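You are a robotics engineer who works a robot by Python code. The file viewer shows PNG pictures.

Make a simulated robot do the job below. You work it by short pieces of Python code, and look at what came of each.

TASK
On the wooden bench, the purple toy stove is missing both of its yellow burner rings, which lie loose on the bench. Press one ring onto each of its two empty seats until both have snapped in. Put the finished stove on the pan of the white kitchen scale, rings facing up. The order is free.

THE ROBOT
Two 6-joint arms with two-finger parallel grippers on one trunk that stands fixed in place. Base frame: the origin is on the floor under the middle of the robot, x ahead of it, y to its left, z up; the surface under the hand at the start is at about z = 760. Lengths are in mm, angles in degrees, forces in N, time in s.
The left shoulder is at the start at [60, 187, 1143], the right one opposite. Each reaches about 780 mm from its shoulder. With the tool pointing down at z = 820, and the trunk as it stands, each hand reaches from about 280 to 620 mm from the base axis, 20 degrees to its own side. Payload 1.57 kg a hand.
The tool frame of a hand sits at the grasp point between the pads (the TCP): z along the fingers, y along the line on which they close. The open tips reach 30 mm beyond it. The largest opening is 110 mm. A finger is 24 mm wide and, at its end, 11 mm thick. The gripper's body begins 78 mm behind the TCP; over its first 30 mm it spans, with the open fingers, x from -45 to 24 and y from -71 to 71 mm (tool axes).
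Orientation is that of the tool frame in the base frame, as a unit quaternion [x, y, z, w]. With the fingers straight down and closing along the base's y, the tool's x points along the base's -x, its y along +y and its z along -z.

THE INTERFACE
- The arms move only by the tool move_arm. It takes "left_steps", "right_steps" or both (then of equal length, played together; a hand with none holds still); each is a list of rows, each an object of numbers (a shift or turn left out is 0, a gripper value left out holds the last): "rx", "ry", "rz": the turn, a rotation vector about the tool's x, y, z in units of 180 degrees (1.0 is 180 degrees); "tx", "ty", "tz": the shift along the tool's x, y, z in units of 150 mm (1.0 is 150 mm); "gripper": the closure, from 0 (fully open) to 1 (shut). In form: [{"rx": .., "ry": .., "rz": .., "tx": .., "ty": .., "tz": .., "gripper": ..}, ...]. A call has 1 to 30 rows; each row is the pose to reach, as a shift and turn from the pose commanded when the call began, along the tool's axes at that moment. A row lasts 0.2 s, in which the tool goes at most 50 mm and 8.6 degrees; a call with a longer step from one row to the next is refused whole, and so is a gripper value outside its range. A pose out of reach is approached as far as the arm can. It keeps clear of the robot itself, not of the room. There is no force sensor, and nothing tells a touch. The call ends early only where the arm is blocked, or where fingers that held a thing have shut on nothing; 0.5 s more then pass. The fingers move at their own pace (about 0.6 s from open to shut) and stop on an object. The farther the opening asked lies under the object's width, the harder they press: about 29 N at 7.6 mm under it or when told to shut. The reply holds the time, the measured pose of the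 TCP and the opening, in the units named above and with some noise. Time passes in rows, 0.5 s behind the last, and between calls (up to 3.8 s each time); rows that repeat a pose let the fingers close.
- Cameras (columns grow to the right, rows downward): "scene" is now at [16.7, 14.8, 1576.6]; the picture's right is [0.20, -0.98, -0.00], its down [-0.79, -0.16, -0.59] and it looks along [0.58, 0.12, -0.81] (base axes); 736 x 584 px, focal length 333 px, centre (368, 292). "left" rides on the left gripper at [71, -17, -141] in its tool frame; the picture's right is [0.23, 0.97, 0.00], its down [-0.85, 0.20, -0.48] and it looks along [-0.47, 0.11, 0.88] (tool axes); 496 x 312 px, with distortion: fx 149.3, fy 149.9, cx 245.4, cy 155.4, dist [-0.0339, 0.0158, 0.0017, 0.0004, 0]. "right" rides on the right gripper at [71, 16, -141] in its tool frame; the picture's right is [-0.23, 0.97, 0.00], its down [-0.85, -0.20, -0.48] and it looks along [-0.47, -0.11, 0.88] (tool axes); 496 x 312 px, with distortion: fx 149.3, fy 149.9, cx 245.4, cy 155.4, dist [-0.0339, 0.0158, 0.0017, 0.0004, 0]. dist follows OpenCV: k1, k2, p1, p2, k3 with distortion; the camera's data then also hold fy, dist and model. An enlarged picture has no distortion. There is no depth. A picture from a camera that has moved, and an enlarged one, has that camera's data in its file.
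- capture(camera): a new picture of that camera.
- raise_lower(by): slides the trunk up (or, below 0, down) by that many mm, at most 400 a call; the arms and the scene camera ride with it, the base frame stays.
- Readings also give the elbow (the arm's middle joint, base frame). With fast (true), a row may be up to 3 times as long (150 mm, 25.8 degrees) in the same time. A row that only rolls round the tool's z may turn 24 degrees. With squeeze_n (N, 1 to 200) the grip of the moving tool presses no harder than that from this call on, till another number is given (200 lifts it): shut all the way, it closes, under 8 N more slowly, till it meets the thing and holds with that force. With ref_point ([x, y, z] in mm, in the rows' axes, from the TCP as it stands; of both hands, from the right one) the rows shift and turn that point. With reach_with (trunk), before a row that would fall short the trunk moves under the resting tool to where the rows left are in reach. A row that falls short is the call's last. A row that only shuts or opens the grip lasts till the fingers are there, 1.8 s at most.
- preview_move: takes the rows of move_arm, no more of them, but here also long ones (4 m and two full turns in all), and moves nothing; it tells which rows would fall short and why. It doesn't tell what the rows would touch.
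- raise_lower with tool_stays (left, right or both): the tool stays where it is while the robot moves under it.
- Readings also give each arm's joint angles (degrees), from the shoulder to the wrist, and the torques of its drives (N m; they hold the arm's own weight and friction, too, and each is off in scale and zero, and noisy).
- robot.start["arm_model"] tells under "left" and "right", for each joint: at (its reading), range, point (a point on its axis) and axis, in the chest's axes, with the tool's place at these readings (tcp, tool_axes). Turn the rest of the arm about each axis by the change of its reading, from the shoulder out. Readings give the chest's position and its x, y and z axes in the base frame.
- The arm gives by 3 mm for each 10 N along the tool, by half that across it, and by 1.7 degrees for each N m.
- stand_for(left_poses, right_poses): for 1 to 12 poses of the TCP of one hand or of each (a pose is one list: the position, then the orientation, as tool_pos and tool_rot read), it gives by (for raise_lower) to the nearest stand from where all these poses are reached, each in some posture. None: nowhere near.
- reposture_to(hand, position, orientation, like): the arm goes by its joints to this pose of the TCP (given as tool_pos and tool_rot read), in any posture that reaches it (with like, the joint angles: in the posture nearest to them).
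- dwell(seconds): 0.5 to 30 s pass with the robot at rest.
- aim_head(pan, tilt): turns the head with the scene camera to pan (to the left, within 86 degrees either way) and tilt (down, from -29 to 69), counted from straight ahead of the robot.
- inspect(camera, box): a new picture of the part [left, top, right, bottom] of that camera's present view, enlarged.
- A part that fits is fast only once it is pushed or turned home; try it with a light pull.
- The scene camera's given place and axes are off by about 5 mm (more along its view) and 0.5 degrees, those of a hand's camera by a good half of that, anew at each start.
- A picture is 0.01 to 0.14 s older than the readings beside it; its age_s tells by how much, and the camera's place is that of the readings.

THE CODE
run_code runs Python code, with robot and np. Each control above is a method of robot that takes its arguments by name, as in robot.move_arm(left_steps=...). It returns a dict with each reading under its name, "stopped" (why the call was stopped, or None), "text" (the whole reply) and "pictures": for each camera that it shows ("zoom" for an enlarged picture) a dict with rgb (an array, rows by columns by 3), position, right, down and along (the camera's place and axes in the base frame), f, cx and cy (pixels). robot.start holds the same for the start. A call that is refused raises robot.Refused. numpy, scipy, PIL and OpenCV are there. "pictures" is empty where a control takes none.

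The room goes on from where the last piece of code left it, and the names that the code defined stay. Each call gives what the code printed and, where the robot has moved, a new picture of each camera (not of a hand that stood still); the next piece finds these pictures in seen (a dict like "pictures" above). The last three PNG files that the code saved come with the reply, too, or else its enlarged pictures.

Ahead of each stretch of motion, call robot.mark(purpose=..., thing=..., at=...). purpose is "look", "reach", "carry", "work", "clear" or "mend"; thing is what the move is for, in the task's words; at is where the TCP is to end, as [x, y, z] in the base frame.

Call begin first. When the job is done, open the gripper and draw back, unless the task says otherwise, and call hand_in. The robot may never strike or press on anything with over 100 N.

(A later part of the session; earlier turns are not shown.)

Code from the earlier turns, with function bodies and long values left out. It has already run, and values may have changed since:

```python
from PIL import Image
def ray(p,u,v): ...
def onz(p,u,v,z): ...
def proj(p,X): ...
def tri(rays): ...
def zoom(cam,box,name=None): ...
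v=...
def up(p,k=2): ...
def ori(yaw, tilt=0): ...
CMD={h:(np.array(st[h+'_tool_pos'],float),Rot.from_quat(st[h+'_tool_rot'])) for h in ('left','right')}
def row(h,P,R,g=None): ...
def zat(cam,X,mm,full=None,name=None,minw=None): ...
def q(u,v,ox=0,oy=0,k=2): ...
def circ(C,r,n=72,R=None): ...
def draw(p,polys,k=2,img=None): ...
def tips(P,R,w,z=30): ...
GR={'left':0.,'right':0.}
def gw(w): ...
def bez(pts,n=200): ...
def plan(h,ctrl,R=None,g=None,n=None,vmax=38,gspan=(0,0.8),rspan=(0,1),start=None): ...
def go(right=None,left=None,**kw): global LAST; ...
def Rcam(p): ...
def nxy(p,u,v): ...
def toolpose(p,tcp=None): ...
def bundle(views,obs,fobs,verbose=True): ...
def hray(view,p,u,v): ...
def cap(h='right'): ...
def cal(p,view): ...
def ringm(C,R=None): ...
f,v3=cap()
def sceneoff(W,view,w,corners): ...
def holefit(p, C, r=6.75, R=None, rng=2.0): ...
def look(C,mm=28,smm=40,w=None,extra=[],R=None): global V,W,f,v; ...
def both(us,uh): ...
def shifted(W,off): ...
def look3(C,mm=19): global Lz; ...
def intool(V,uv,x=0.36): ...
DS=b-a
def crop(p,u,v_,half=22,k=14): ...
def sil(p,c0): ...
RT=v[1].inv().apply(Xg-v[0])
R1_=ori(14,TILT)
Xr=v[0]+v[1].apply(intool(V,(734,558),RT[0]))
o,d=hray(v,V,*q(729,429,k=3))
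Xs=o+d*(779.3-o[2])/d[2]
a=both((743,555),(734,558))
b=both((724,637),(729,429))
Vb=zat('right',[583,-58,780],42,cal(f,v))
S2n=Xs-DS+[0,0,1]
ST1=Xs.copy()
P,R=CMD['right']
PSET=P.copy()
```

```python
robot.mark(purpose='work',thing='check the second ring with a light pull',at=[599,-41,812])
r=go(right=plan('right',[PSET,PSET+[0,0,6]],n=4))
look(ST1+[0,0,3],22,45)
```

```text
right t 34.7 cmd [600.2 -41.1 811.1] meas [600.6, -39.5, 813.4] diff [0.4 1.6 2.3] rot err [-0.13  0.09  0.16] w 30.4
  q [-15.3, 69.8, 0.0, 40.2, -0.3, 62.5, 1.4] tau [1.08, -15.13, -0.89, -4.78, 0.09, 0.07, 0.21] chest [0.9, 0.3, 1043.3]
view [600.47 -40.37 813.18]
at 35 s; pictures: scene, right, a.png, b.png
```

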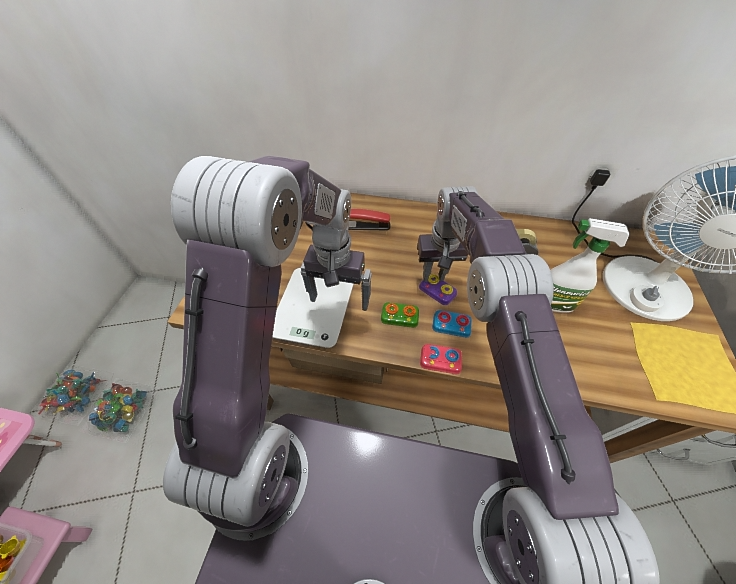

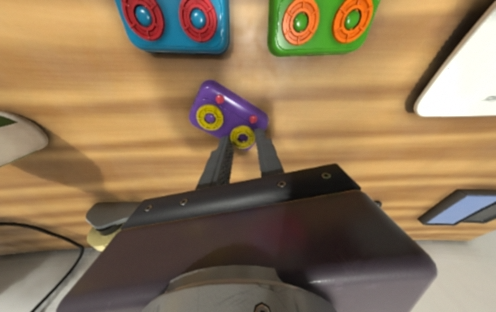

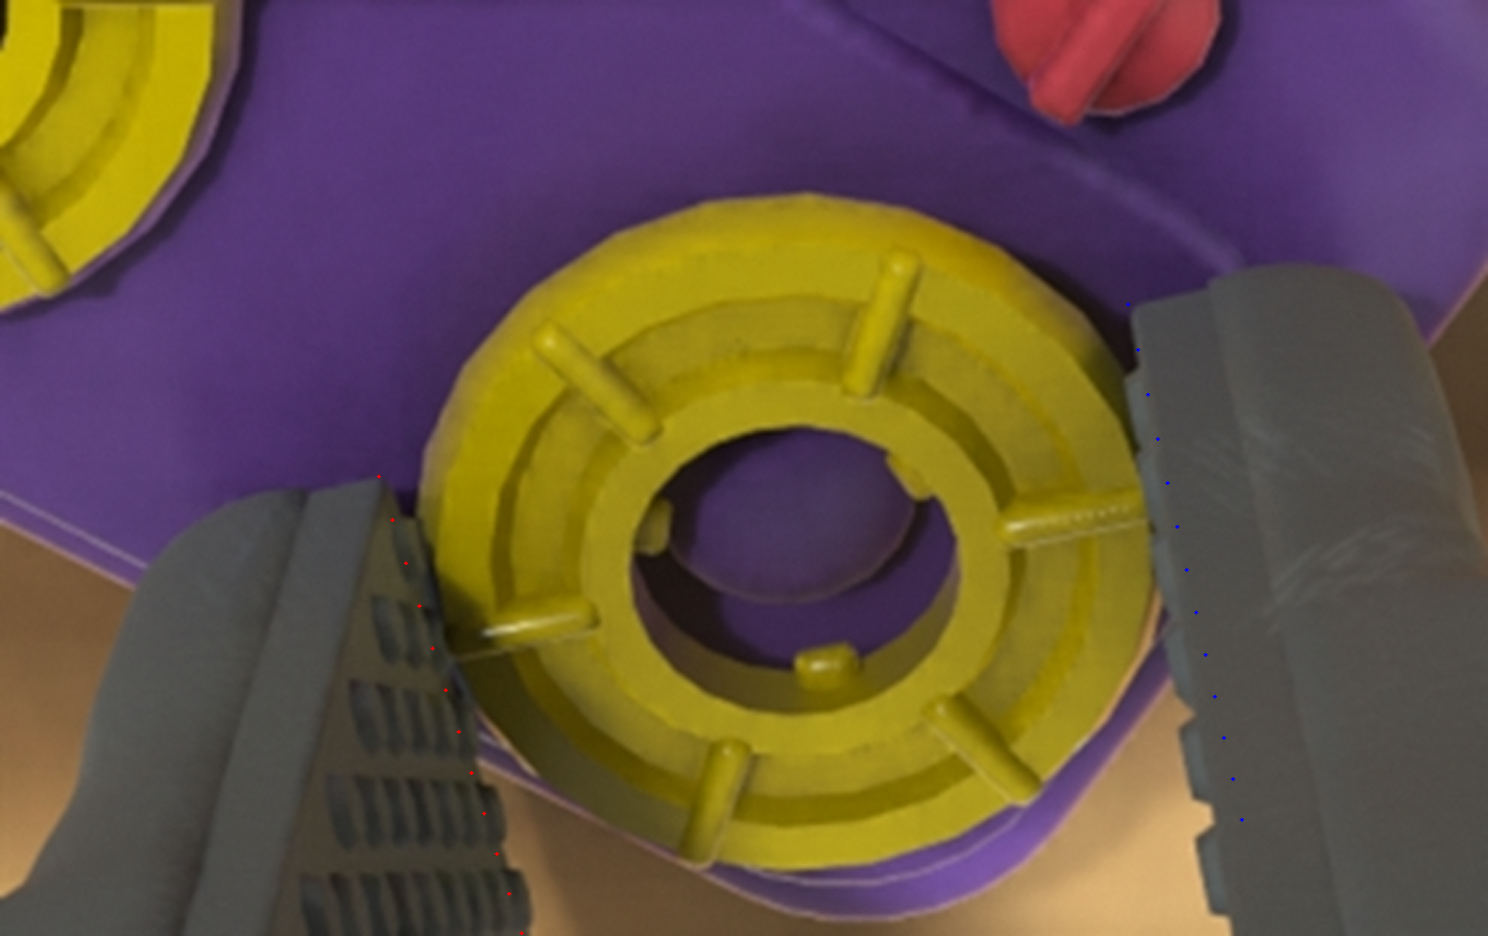

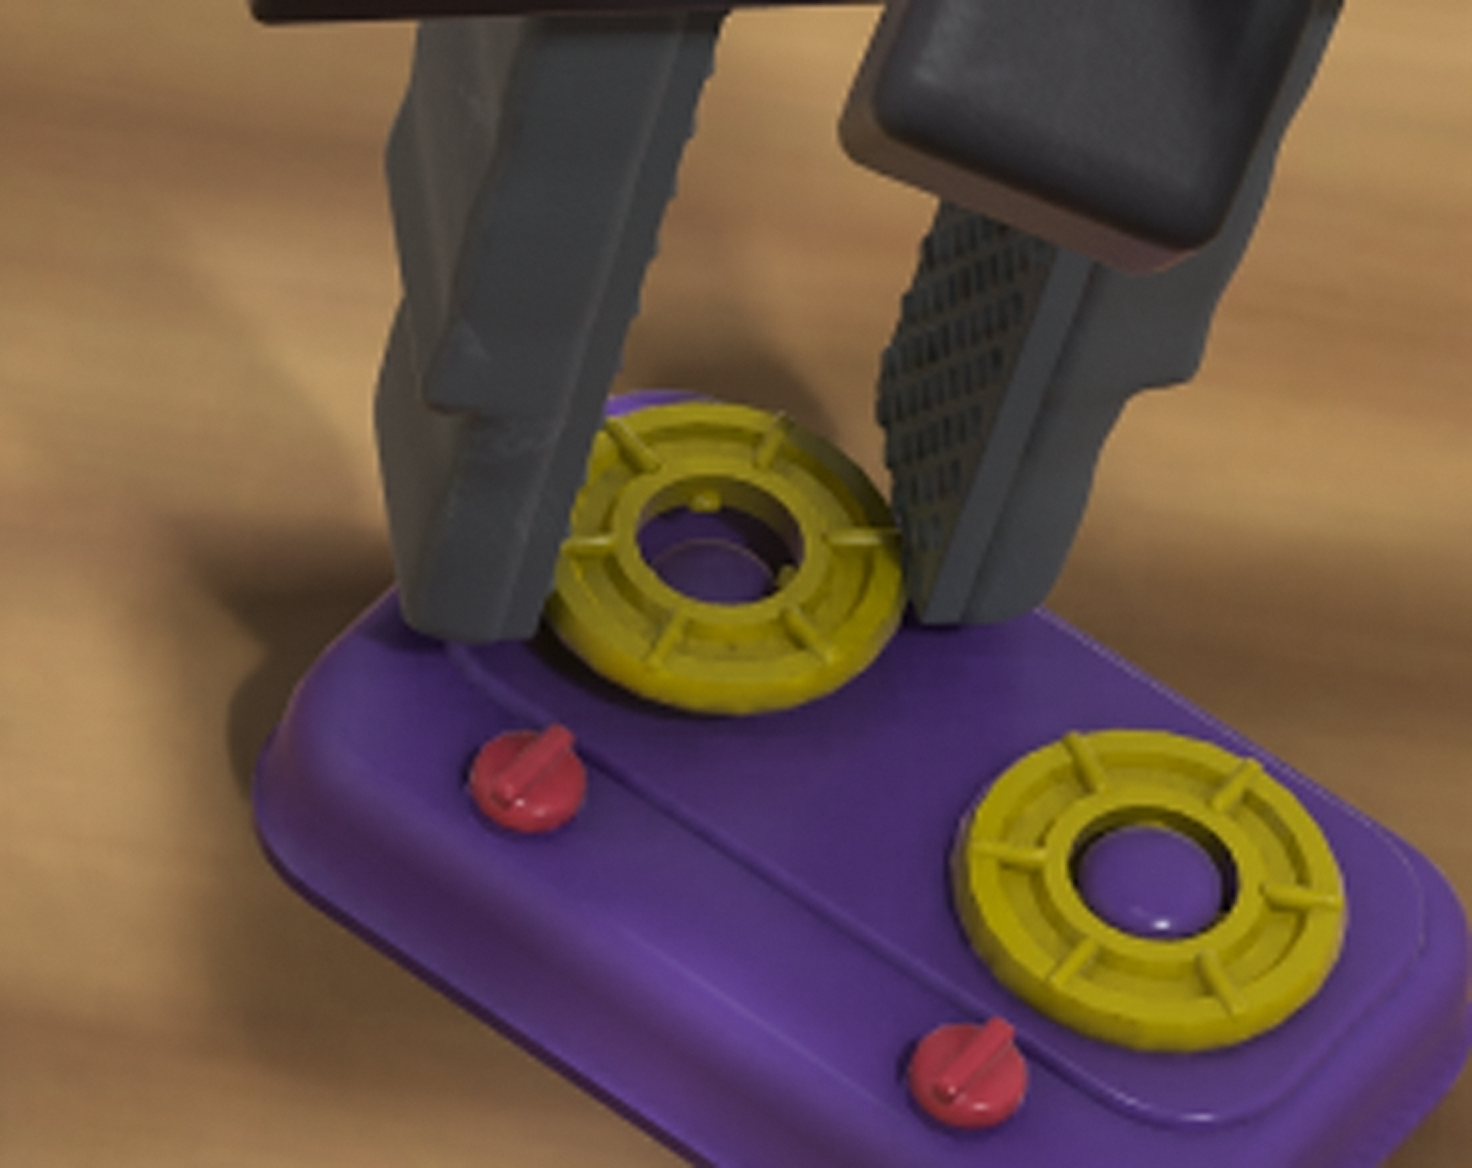

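```python
Xr=v[0]+v[1].apply(intool(V,(796,570),RT[0]));print('ring',Xr,intool(V,(796,570),RT[0]))
o,d=hray(v,V,*q(790,486,k=3));Xs=o+d*(779.6-o[2])/d[2];dd=Xs-Xr;print('stud',Xs,dd)
robot.mark(purpose='work',thing='set the second ring back on its seat',at=[599,-41,807.5])
P,R=CMD['right']
r=go(right=plan('right',[P+[0.5*dd[0],0.5*dd[1],-2],P+[0.5*dd[0],0.5*dd[1],-6]],n=3))
look(ST1+[0,0,3],22,45)
```

```text
ring [598.38054324 -40.54244543 786.7957467 ] [ 5.42453156  0.41730082 25.90428461]
stud [598.33364591 -40.7058071  779.6       ] [-0.04689733 -0.16336167 -7.1957467 ]
right t 35.6 cmd [600.2 -41.2 805.1] meas [599.3, -40.3, 807.0] diff [-0.9  0.9  1.9] rot err [-0.13  0.09  0.16] w 30.4
  q [-15.4, 69.8, 0.0, 41.5, -0.3, 61.2, 1.5] tau [0.91, -12.97, -0.46, -3.3, 0.27, 0.13, 0.17] chest [0.5, 0.3, 1043.5]
view [598.1  -40.78 807.36]
at 36 s; pictures: scene, right, a.png, b.png
```

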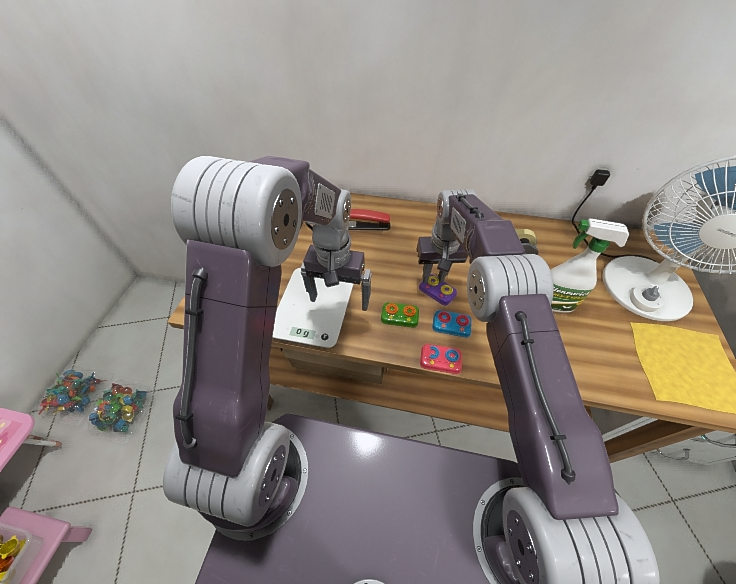

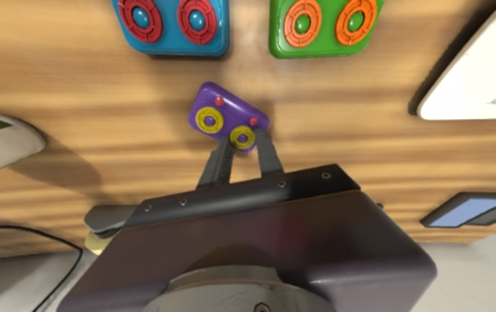

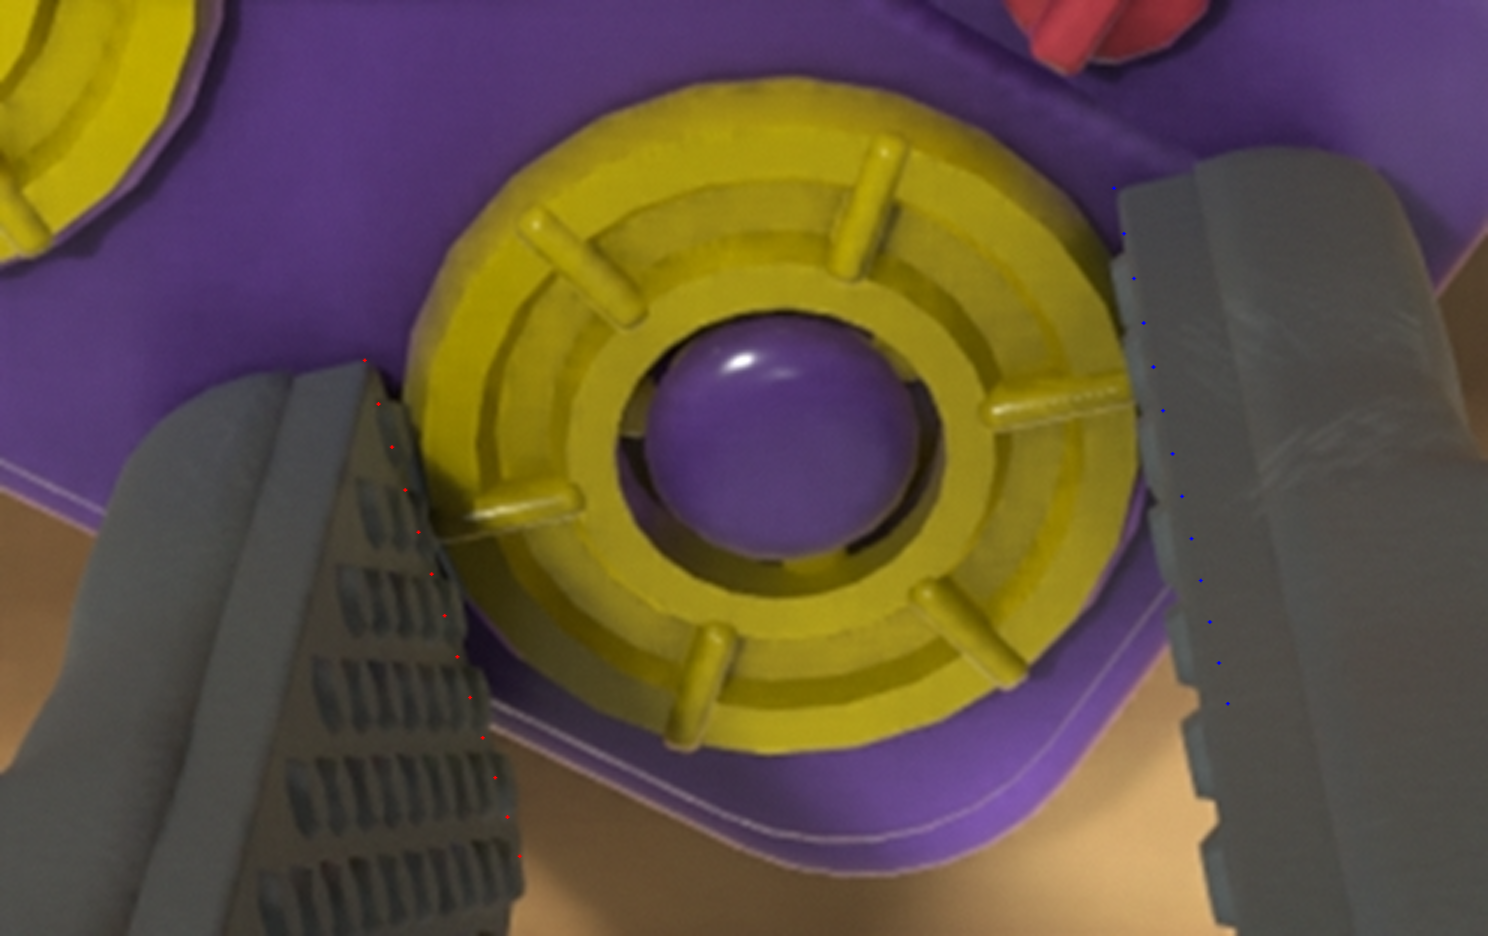

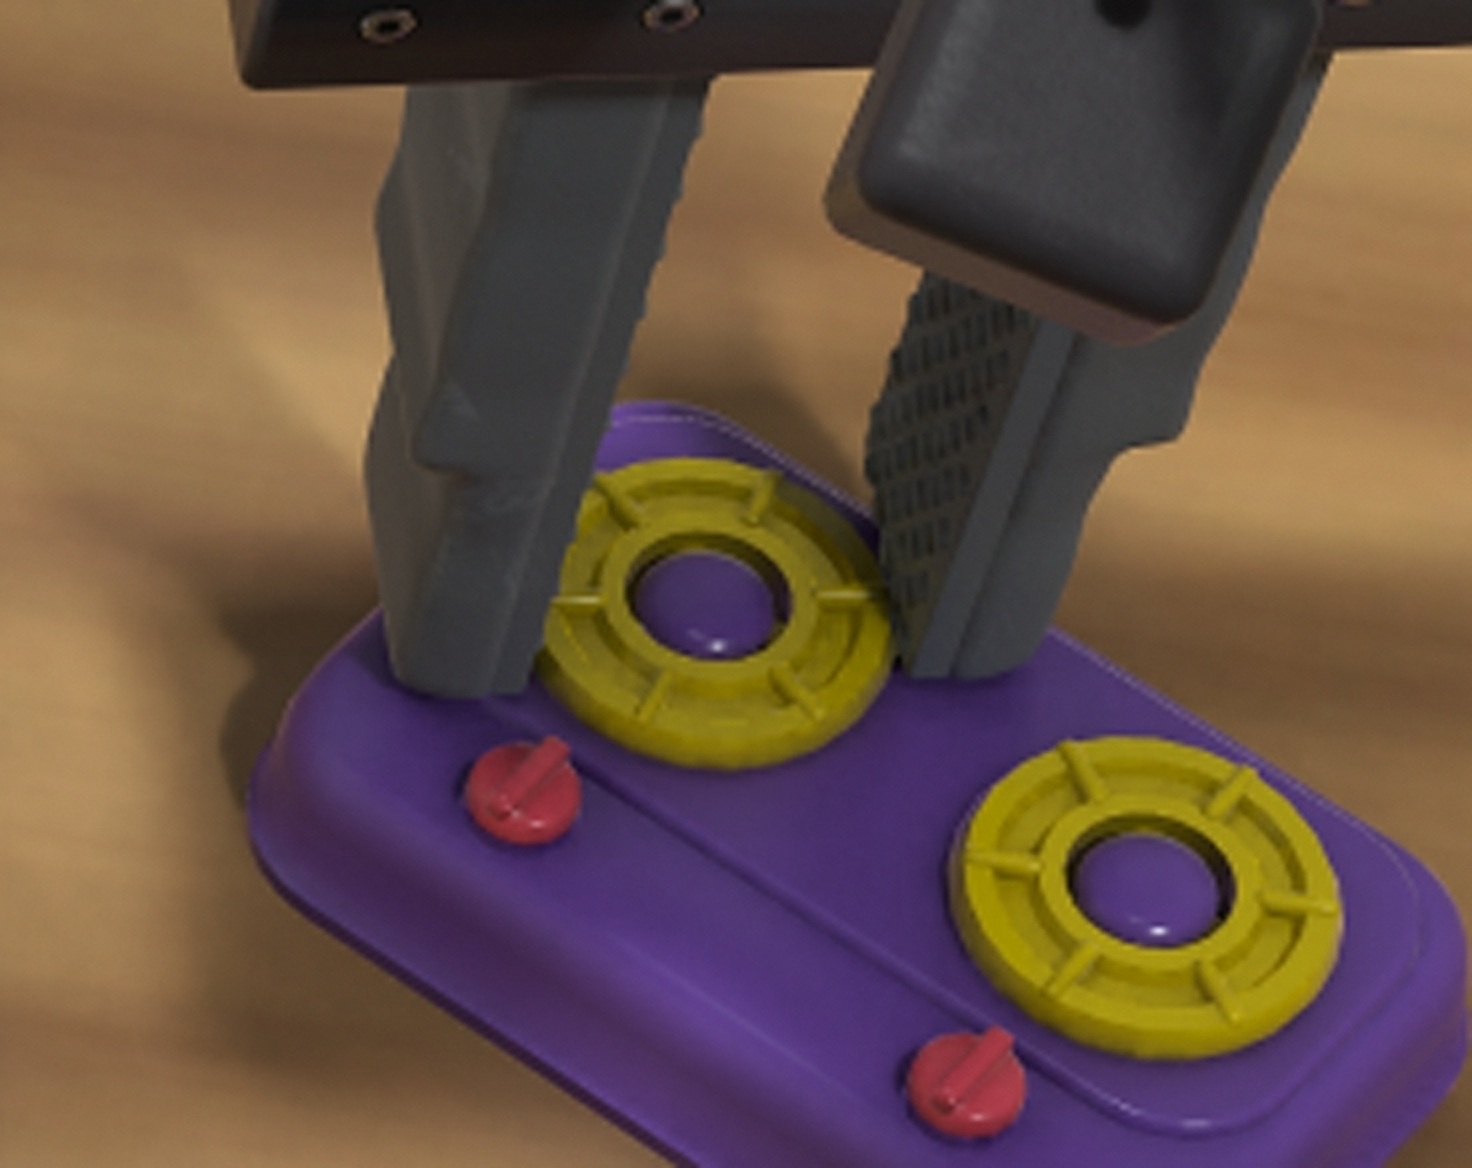

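```python
P,R=CMD['right'];PSET=P.copy();g=GR['right']
C2=np.array([596.9,-40.9,780.6])
R2_=ori(14,8.5)
Tp=C2-R2_.apply([11.0,0,30]);print(Tp)
robot.mark(purpose='work',thing='press the second ring home with the fingertips',at=[float(x) for x in Tp])
Tc=Tp+[1.0,-0.5,0];Tc[2]=0
Rm=ori(14,8)
pl=[(P+[0,0,1.2],R,g),(P+[0,0,1.2],R,gw(37)),(P+[0,0,7],R,gw(37)),(P+[1.5,0.4,12],Rm,gw(37)),(Tc+[-1,-0.2,818.5],R2_,gw(37)),(Tc+[0,0,817.5],R2_,gw(25)),(Tc+[0,0,815.5],R2_,gw(14))]
r=go(right=pl)
look(ST1+[0,0,3],22,45)
```

```text
[603.15345132 -39.34083947 811.89637942]
right t 37.4 cmd [604.2 -39.8 815.5] meas [603.6, -39.3, 815.7] diff [-0.6  0.5  0.2] rot err [-0.4   0.36  0.03] w 14.3
  q [-15.4, 69.1, 0.0, 41.2, -0.4, 61.4, 1.5] tau [1.45, -15.53, -0.61, -4.26, 0.13, -0.09, 0.12] chest [1.1, 0.3, 1043.3]
view [603.51 -39.54 816.48]
at 37 s; pictures: scene, right, a.png, b.png
```

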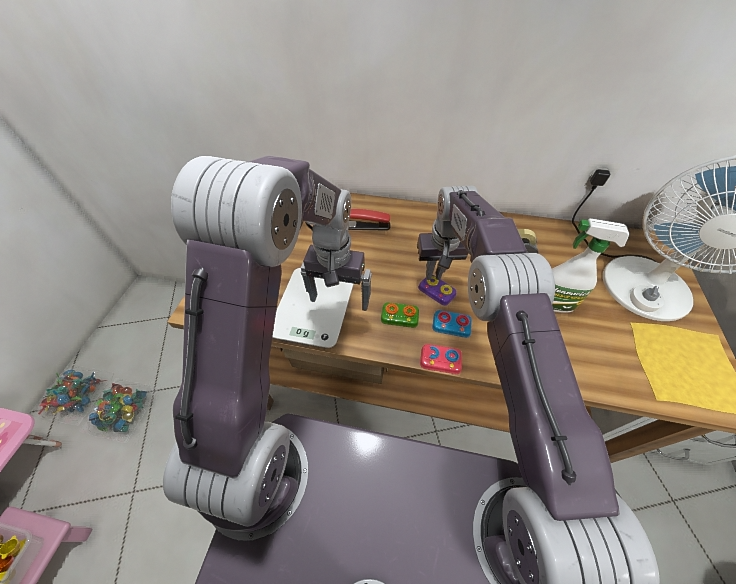

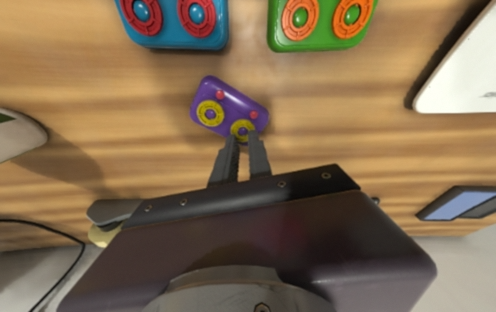

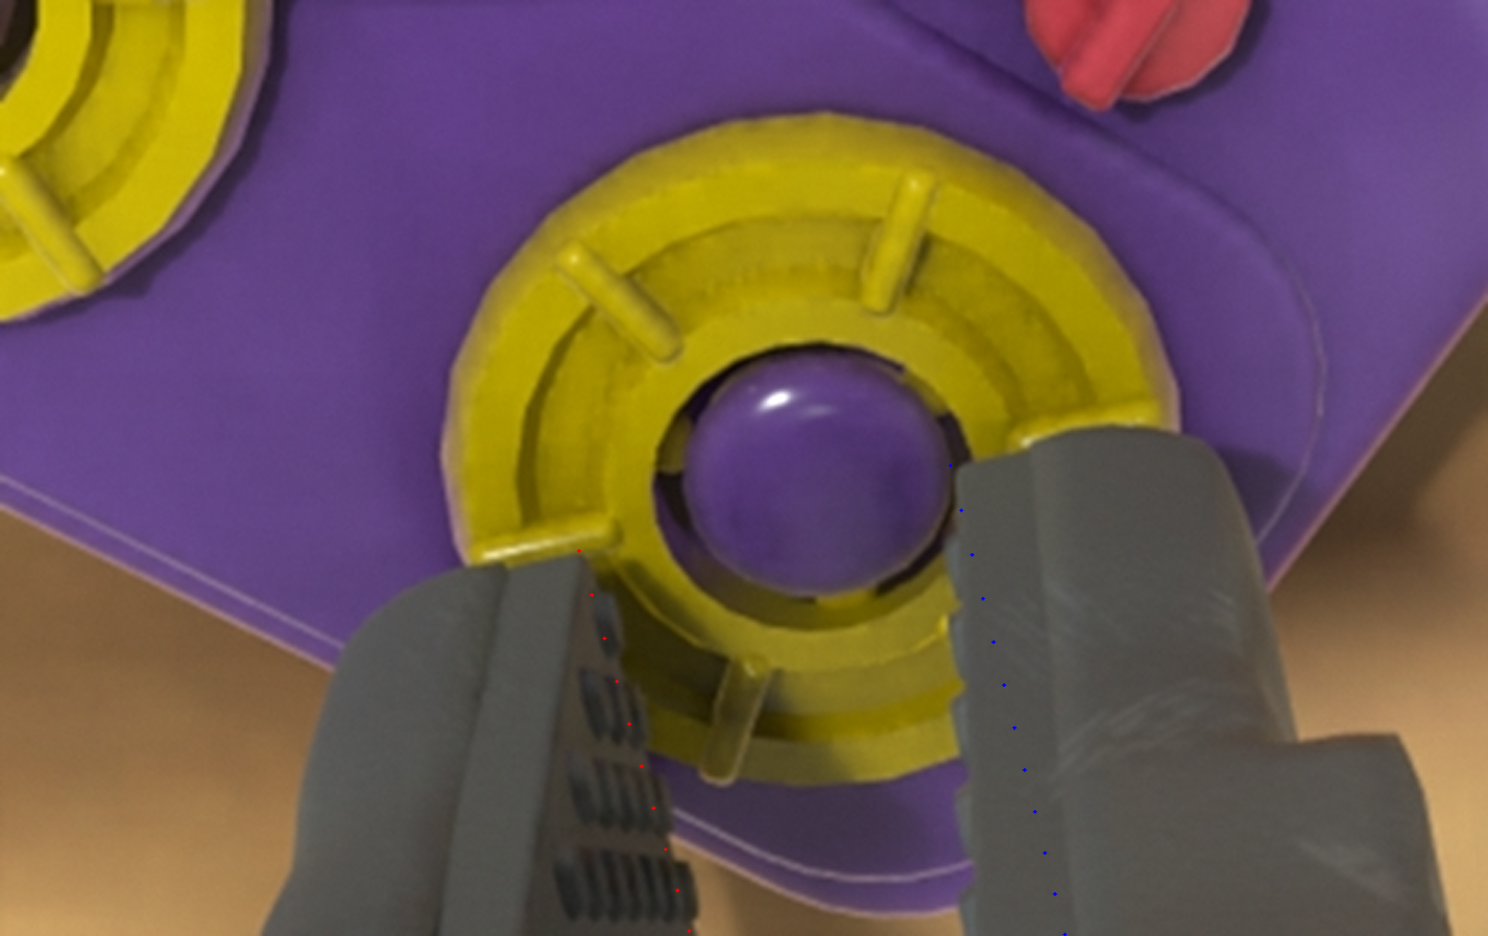

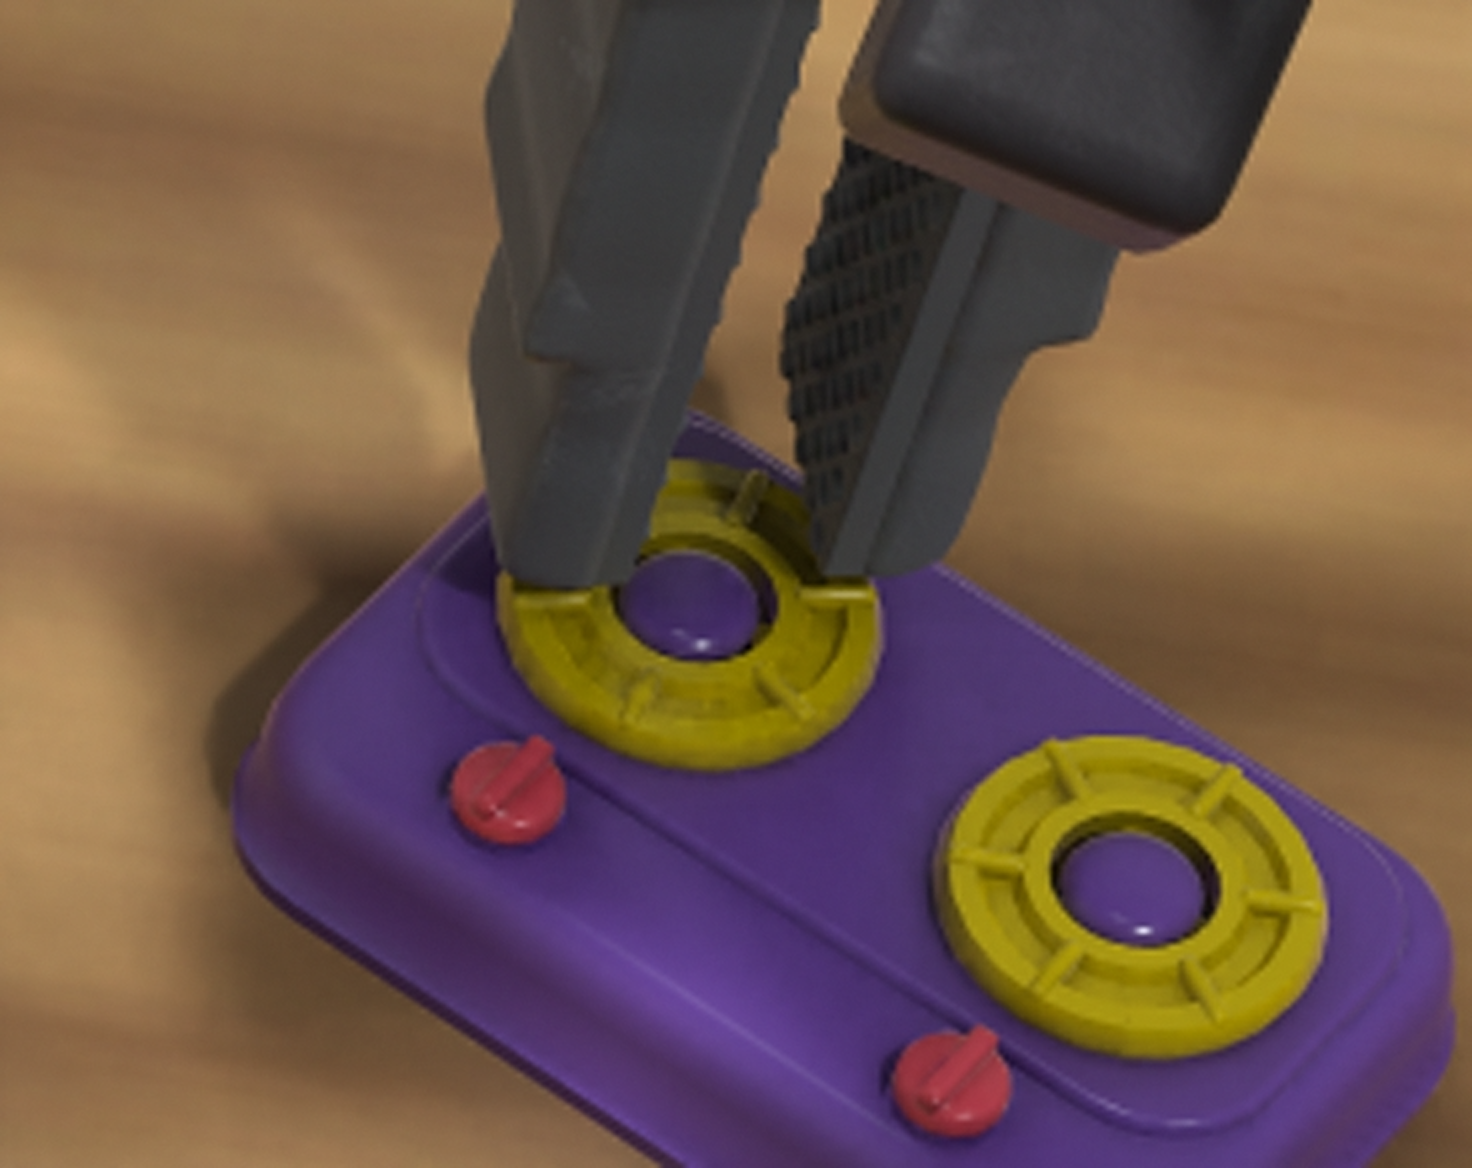

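```python
o,d=hray(v,V,*q(815,486,k=3));Xc=o+d*(780.6-o[2])/d[2];E=v[0]+v[1].apply([11,0,30]);dd=Xc-E;print(Xc,dd)
P,R=CMD['right'];s=np.array([0.7*dd[0],0.7*dd[1],0])
PTOP=P+s
r=go(right=plan('right',[P+s+[0,0,-2],P+s+[0,0,-5],P+s+[1.2,0.3,-18.5]],n=6))
look(ST1+[0,0,3],22,45)
```

```text
[597.50422763 -39.25735695 780.6       ] [ 0.36638822  1.97918292 -4.61520255]
right t 38.7 cmd [605.6 -38.2 797. ] meas [602.9, -39.3, 812.4] diff [-2.7 -1.1 15.4] rot err [-0.11 -0.06  0.04] w 14.3
  q [-15.4, 70.7, 0.0, 39.4, -0.4, 61.4, 1.5] tau [0.27, -0.35, -0.83, 1.82, 0.48, -0.07, 0.21] chest [-2.0, 0.4, 1042.6]
view [603.09 -38.82 811.9 ]
at 39 s; pictures: scene, right, a.png, b.png
```

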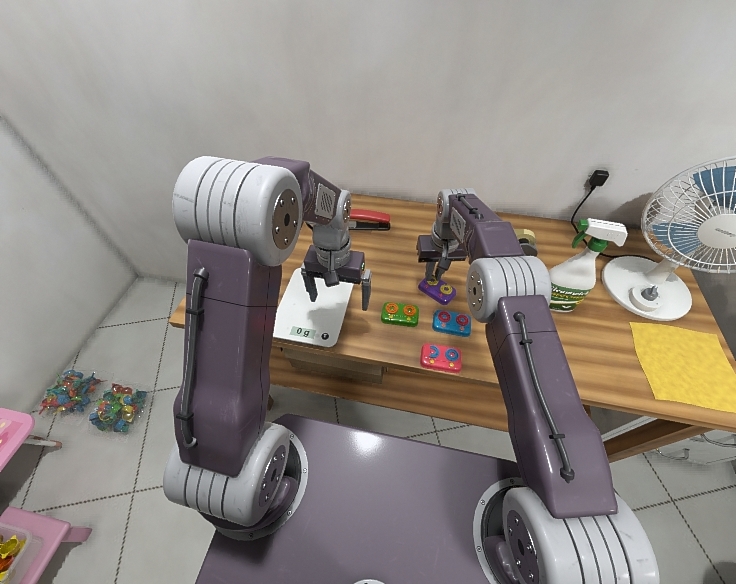

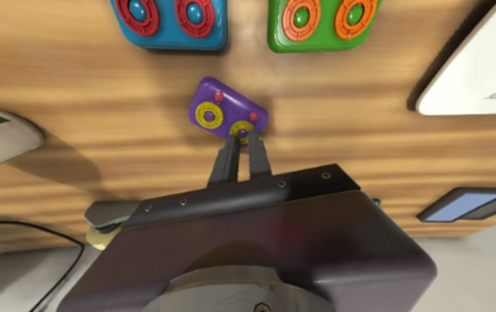

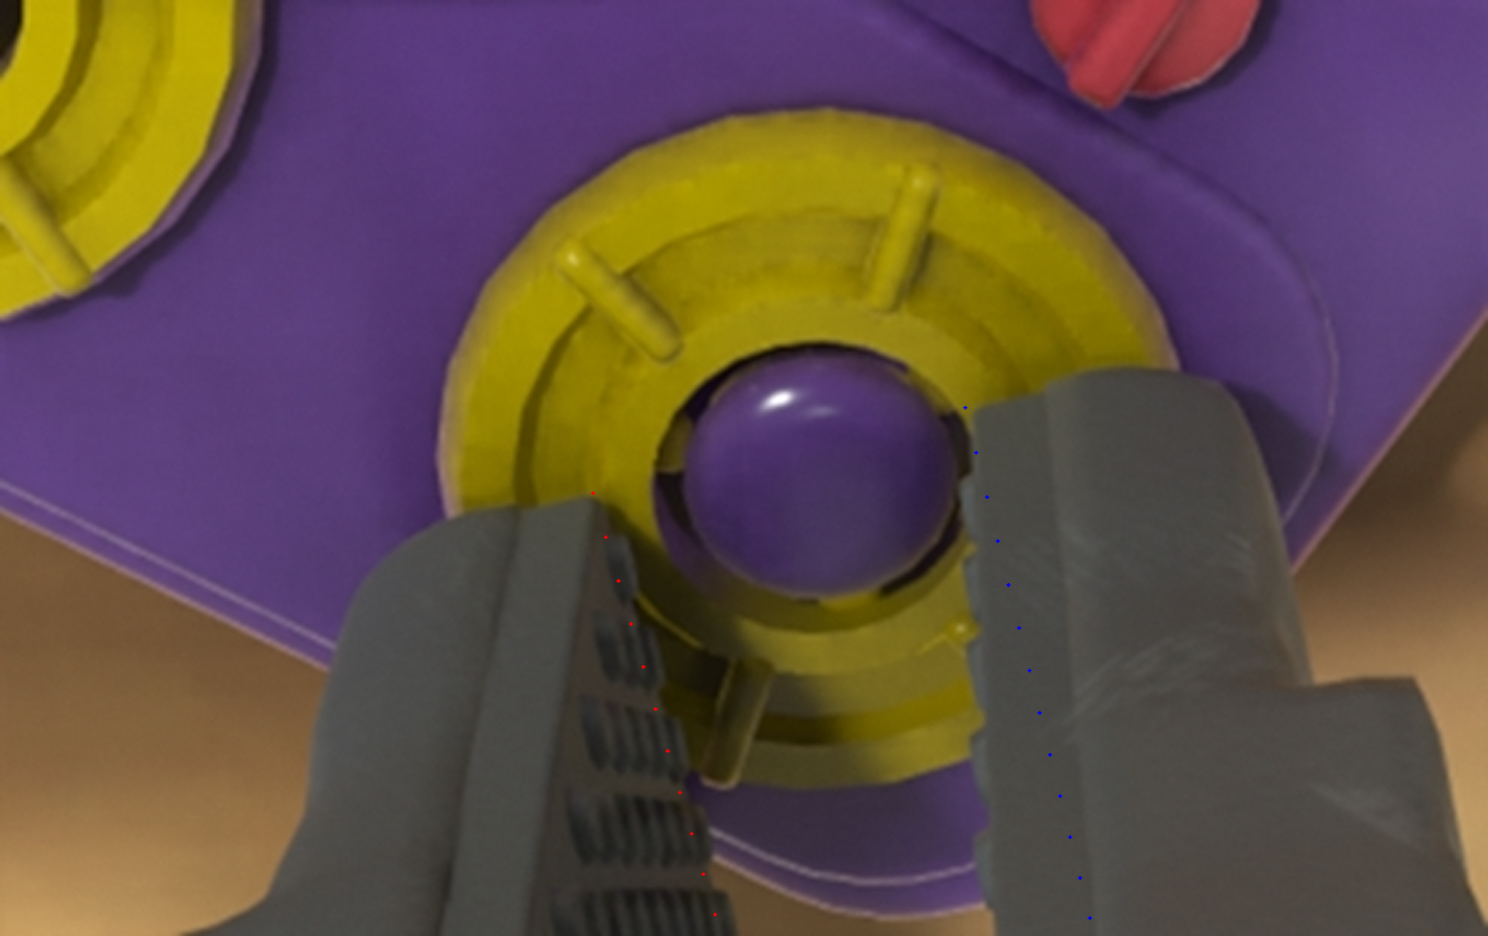

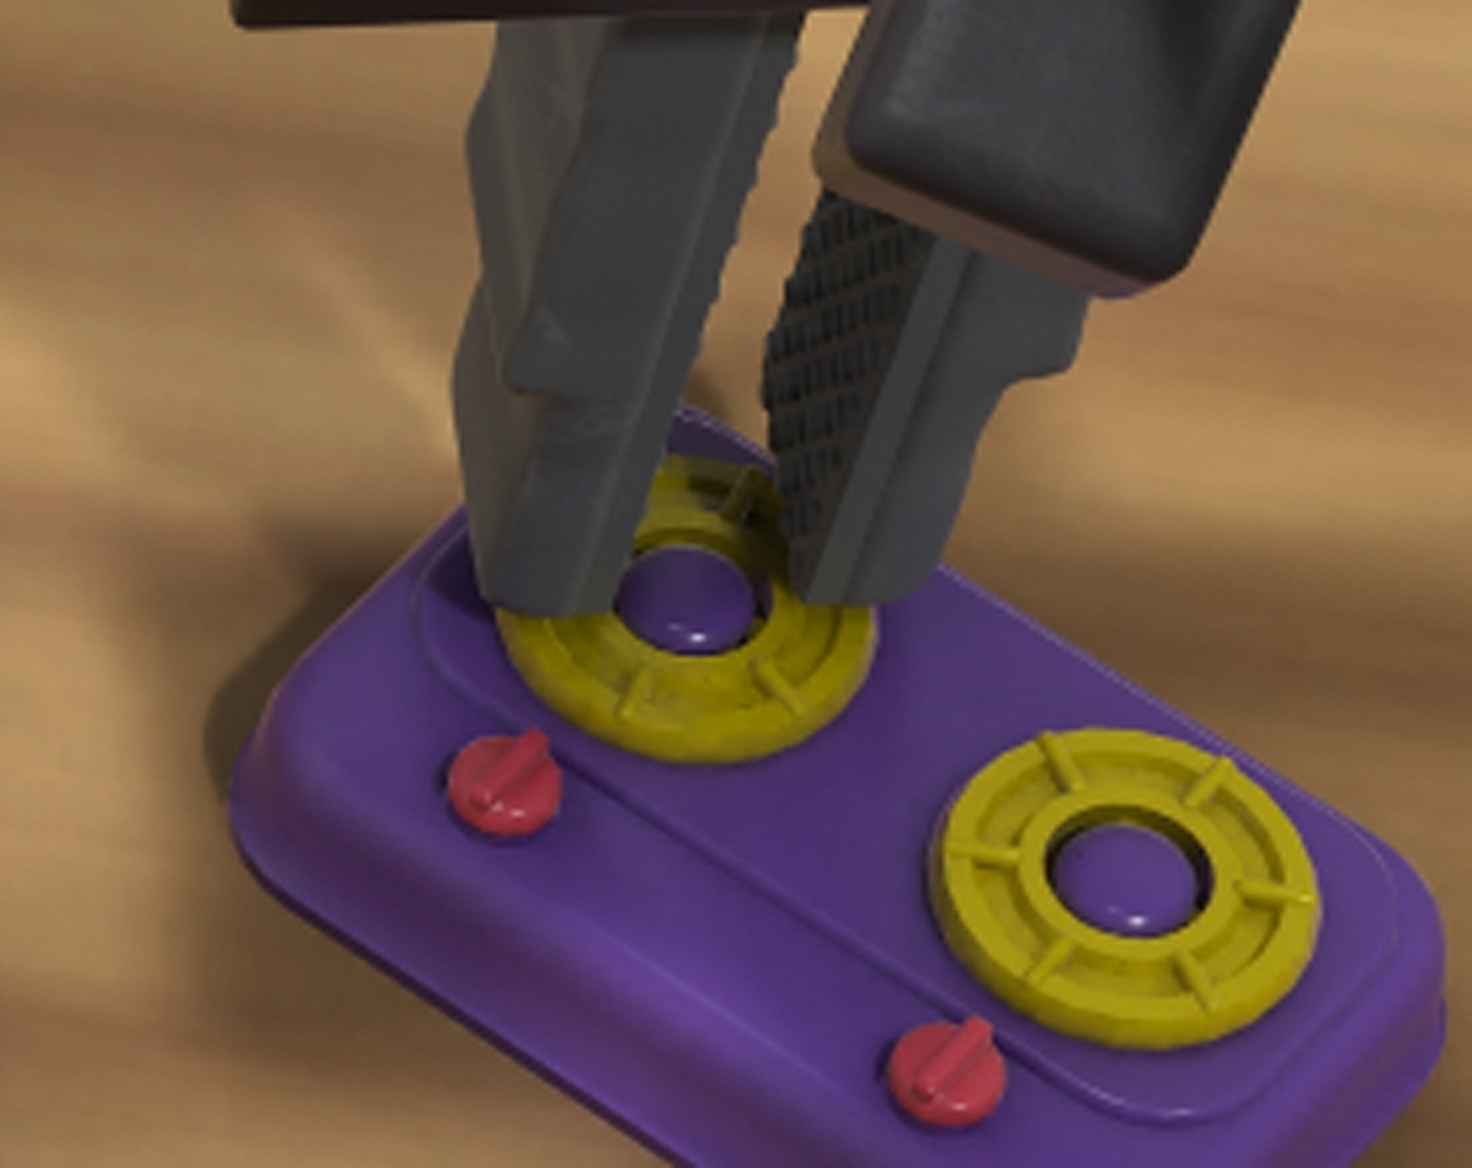

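```python
robot.mark(purpose='work',thing='check the second ring with a light pull',at=[599,-40,812])
P,R=CMD['right'];g=GR['right']
Pt=PTOP.copy();Pt[2]=0
Pg=PSET+[0.2,1.0,0];Pg0=Pg.copy();Pg0[2]=0
pl=[(Pt+[0.6,0.1,805],R,g),(Pt+[0,0,813],R,g),(Pt+[-1,-0.3,816.5],R,gw(20)),(Pt+[-1,-0.3,816.5],R,gw(38)),(Pg0+[1,0.3,813],Rm,gw(38)),(Pg0+[0,0,808],R1_,gw(38)),(Pg0+[0,0,805.6],R1_,gw(38))]
r=go(right=pl)
look(ST1+[0,0,3],22,45)
```

```text
right t 40.6 cmd [600.4 -40.2 805.6] meas [600.1, -40.6, 807.4] diff [-0.3 -0.4  1.8] rot err [-0.08 -0.37  0.15] w 38.1
  q [-15.4, 69.3, 0.0, 42.5, -0.4, 60.3, 1.5] tau [0.47, -13.12, -0.66, -3.7, 0.2, 0.04, 0.21] chest [0.3, 0.4, 1042.8]
view [599.54 -40.97 807.51]
at 41 s; pictures: scene, right, a.png, b.png
```

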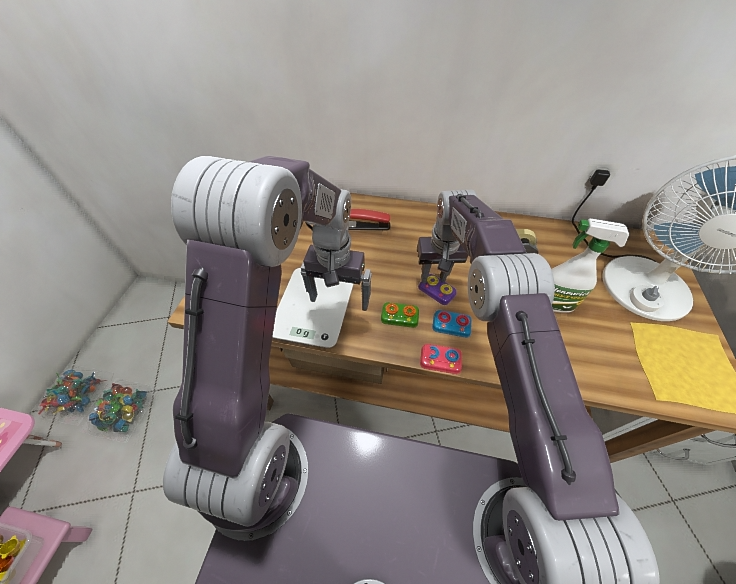

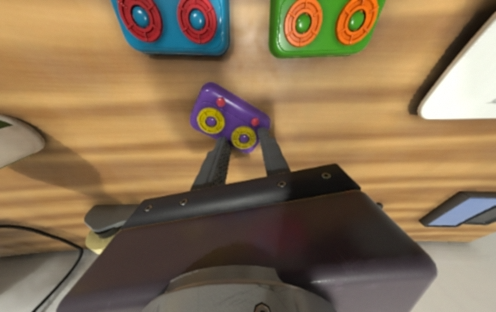

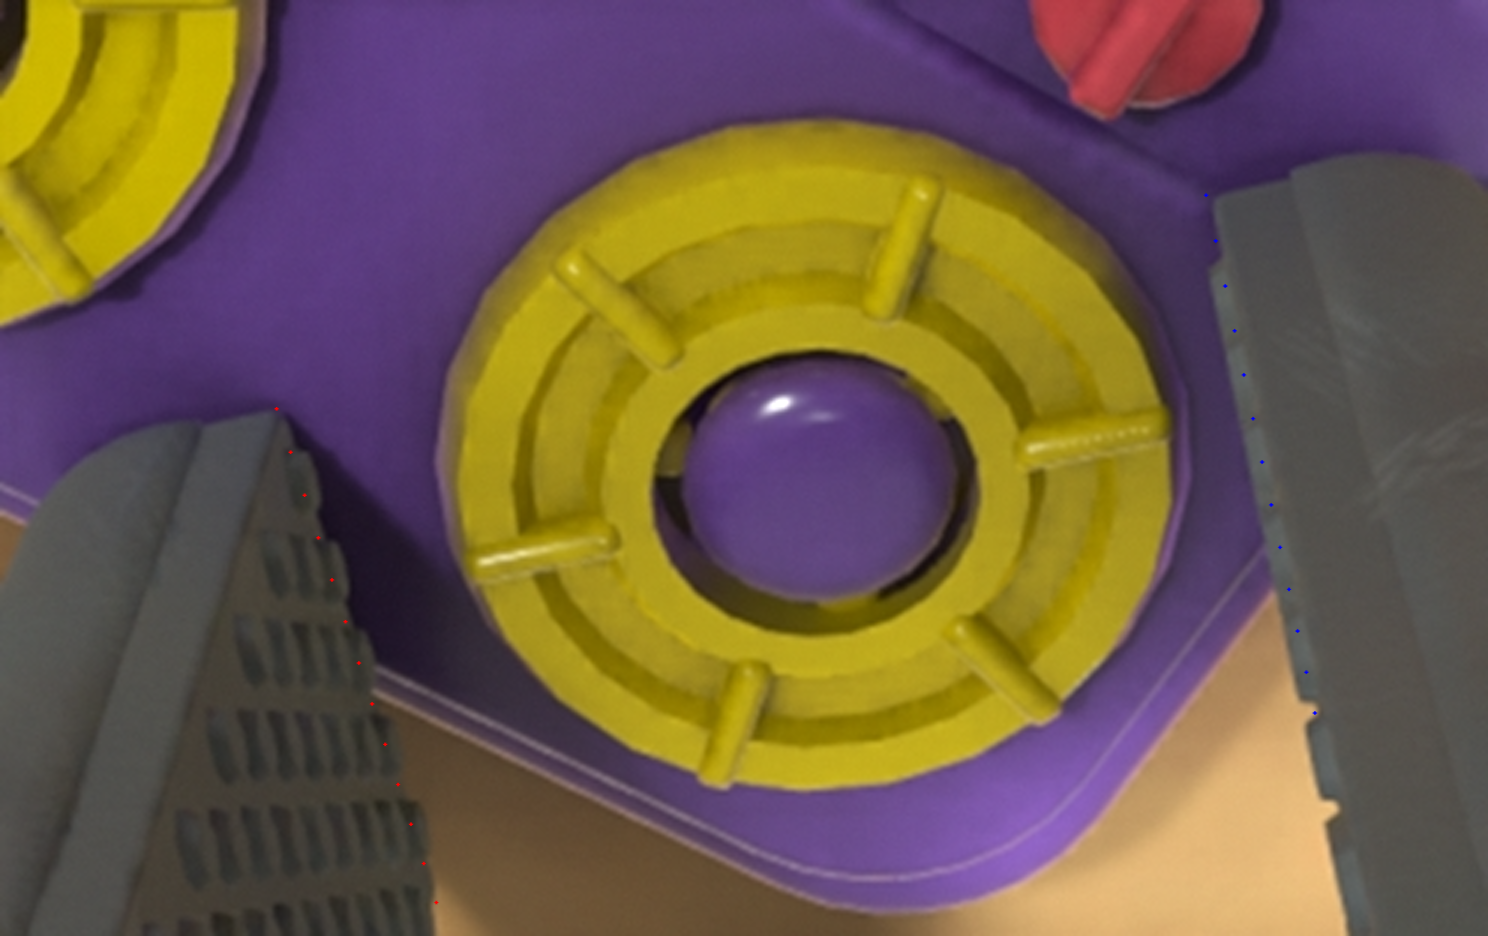

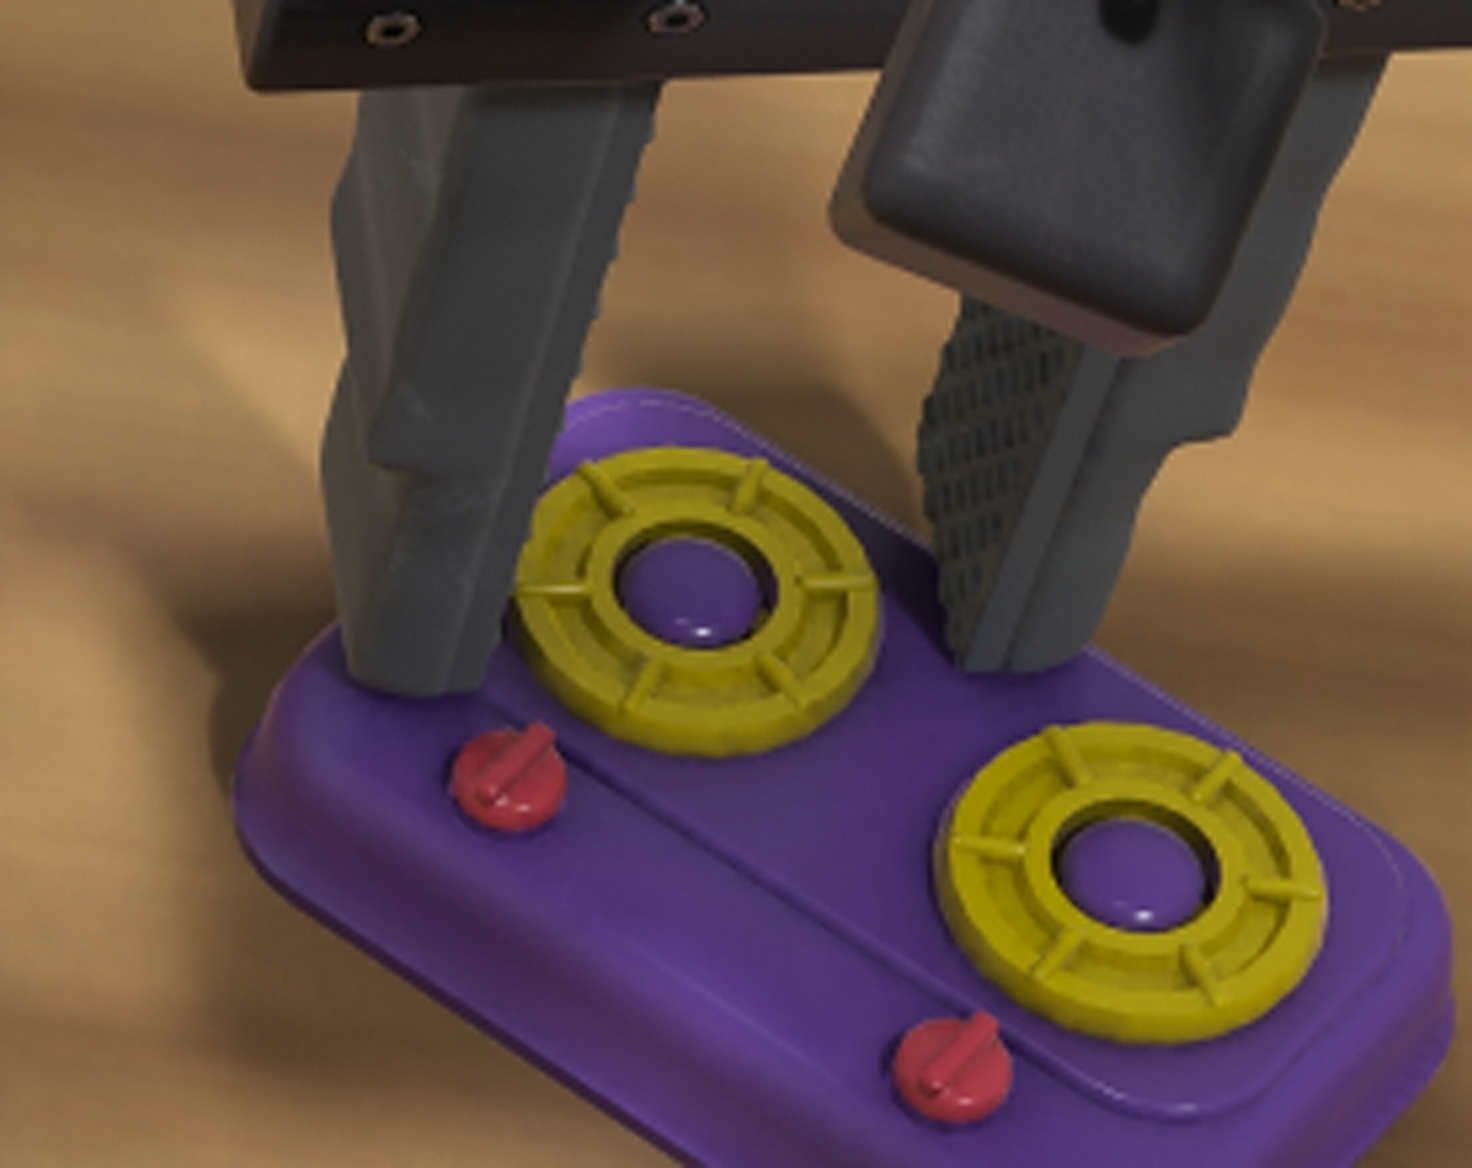

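```python
P,R=CMD['right'];g=GR['right']
PG2=P+[0,1.2,0.9]
r=go(right=[(PG2,R,gw(34)),(PG2,R,gw(25.5)),(PG2+[0,0,2],R,gw(25.5)),(PG2+[0,0,4.2],R,gw(25.5))])
look(ST1+[0,0,3],22,45)
```

```text
right t 41.8 cmd [600.4 -39.  810.7] meas [600.2, -38.8, 811.2] diff [-0.2  0.2  0.5] rot err [-0.32 -0.17  0.03] w 30.3
  q [-15.5, 69.3, 0.0, 41.7, -0.4, 61.2, 1.6] tau [1.18, -15.13, -0.55, -4.54, 0.14, 0.05, 0.15] chest [1.8, -0.0, 1043.3]
view [600.12 -38.56 810.94]
at 42 s; pictures: scene, right, a.png, b.png
```

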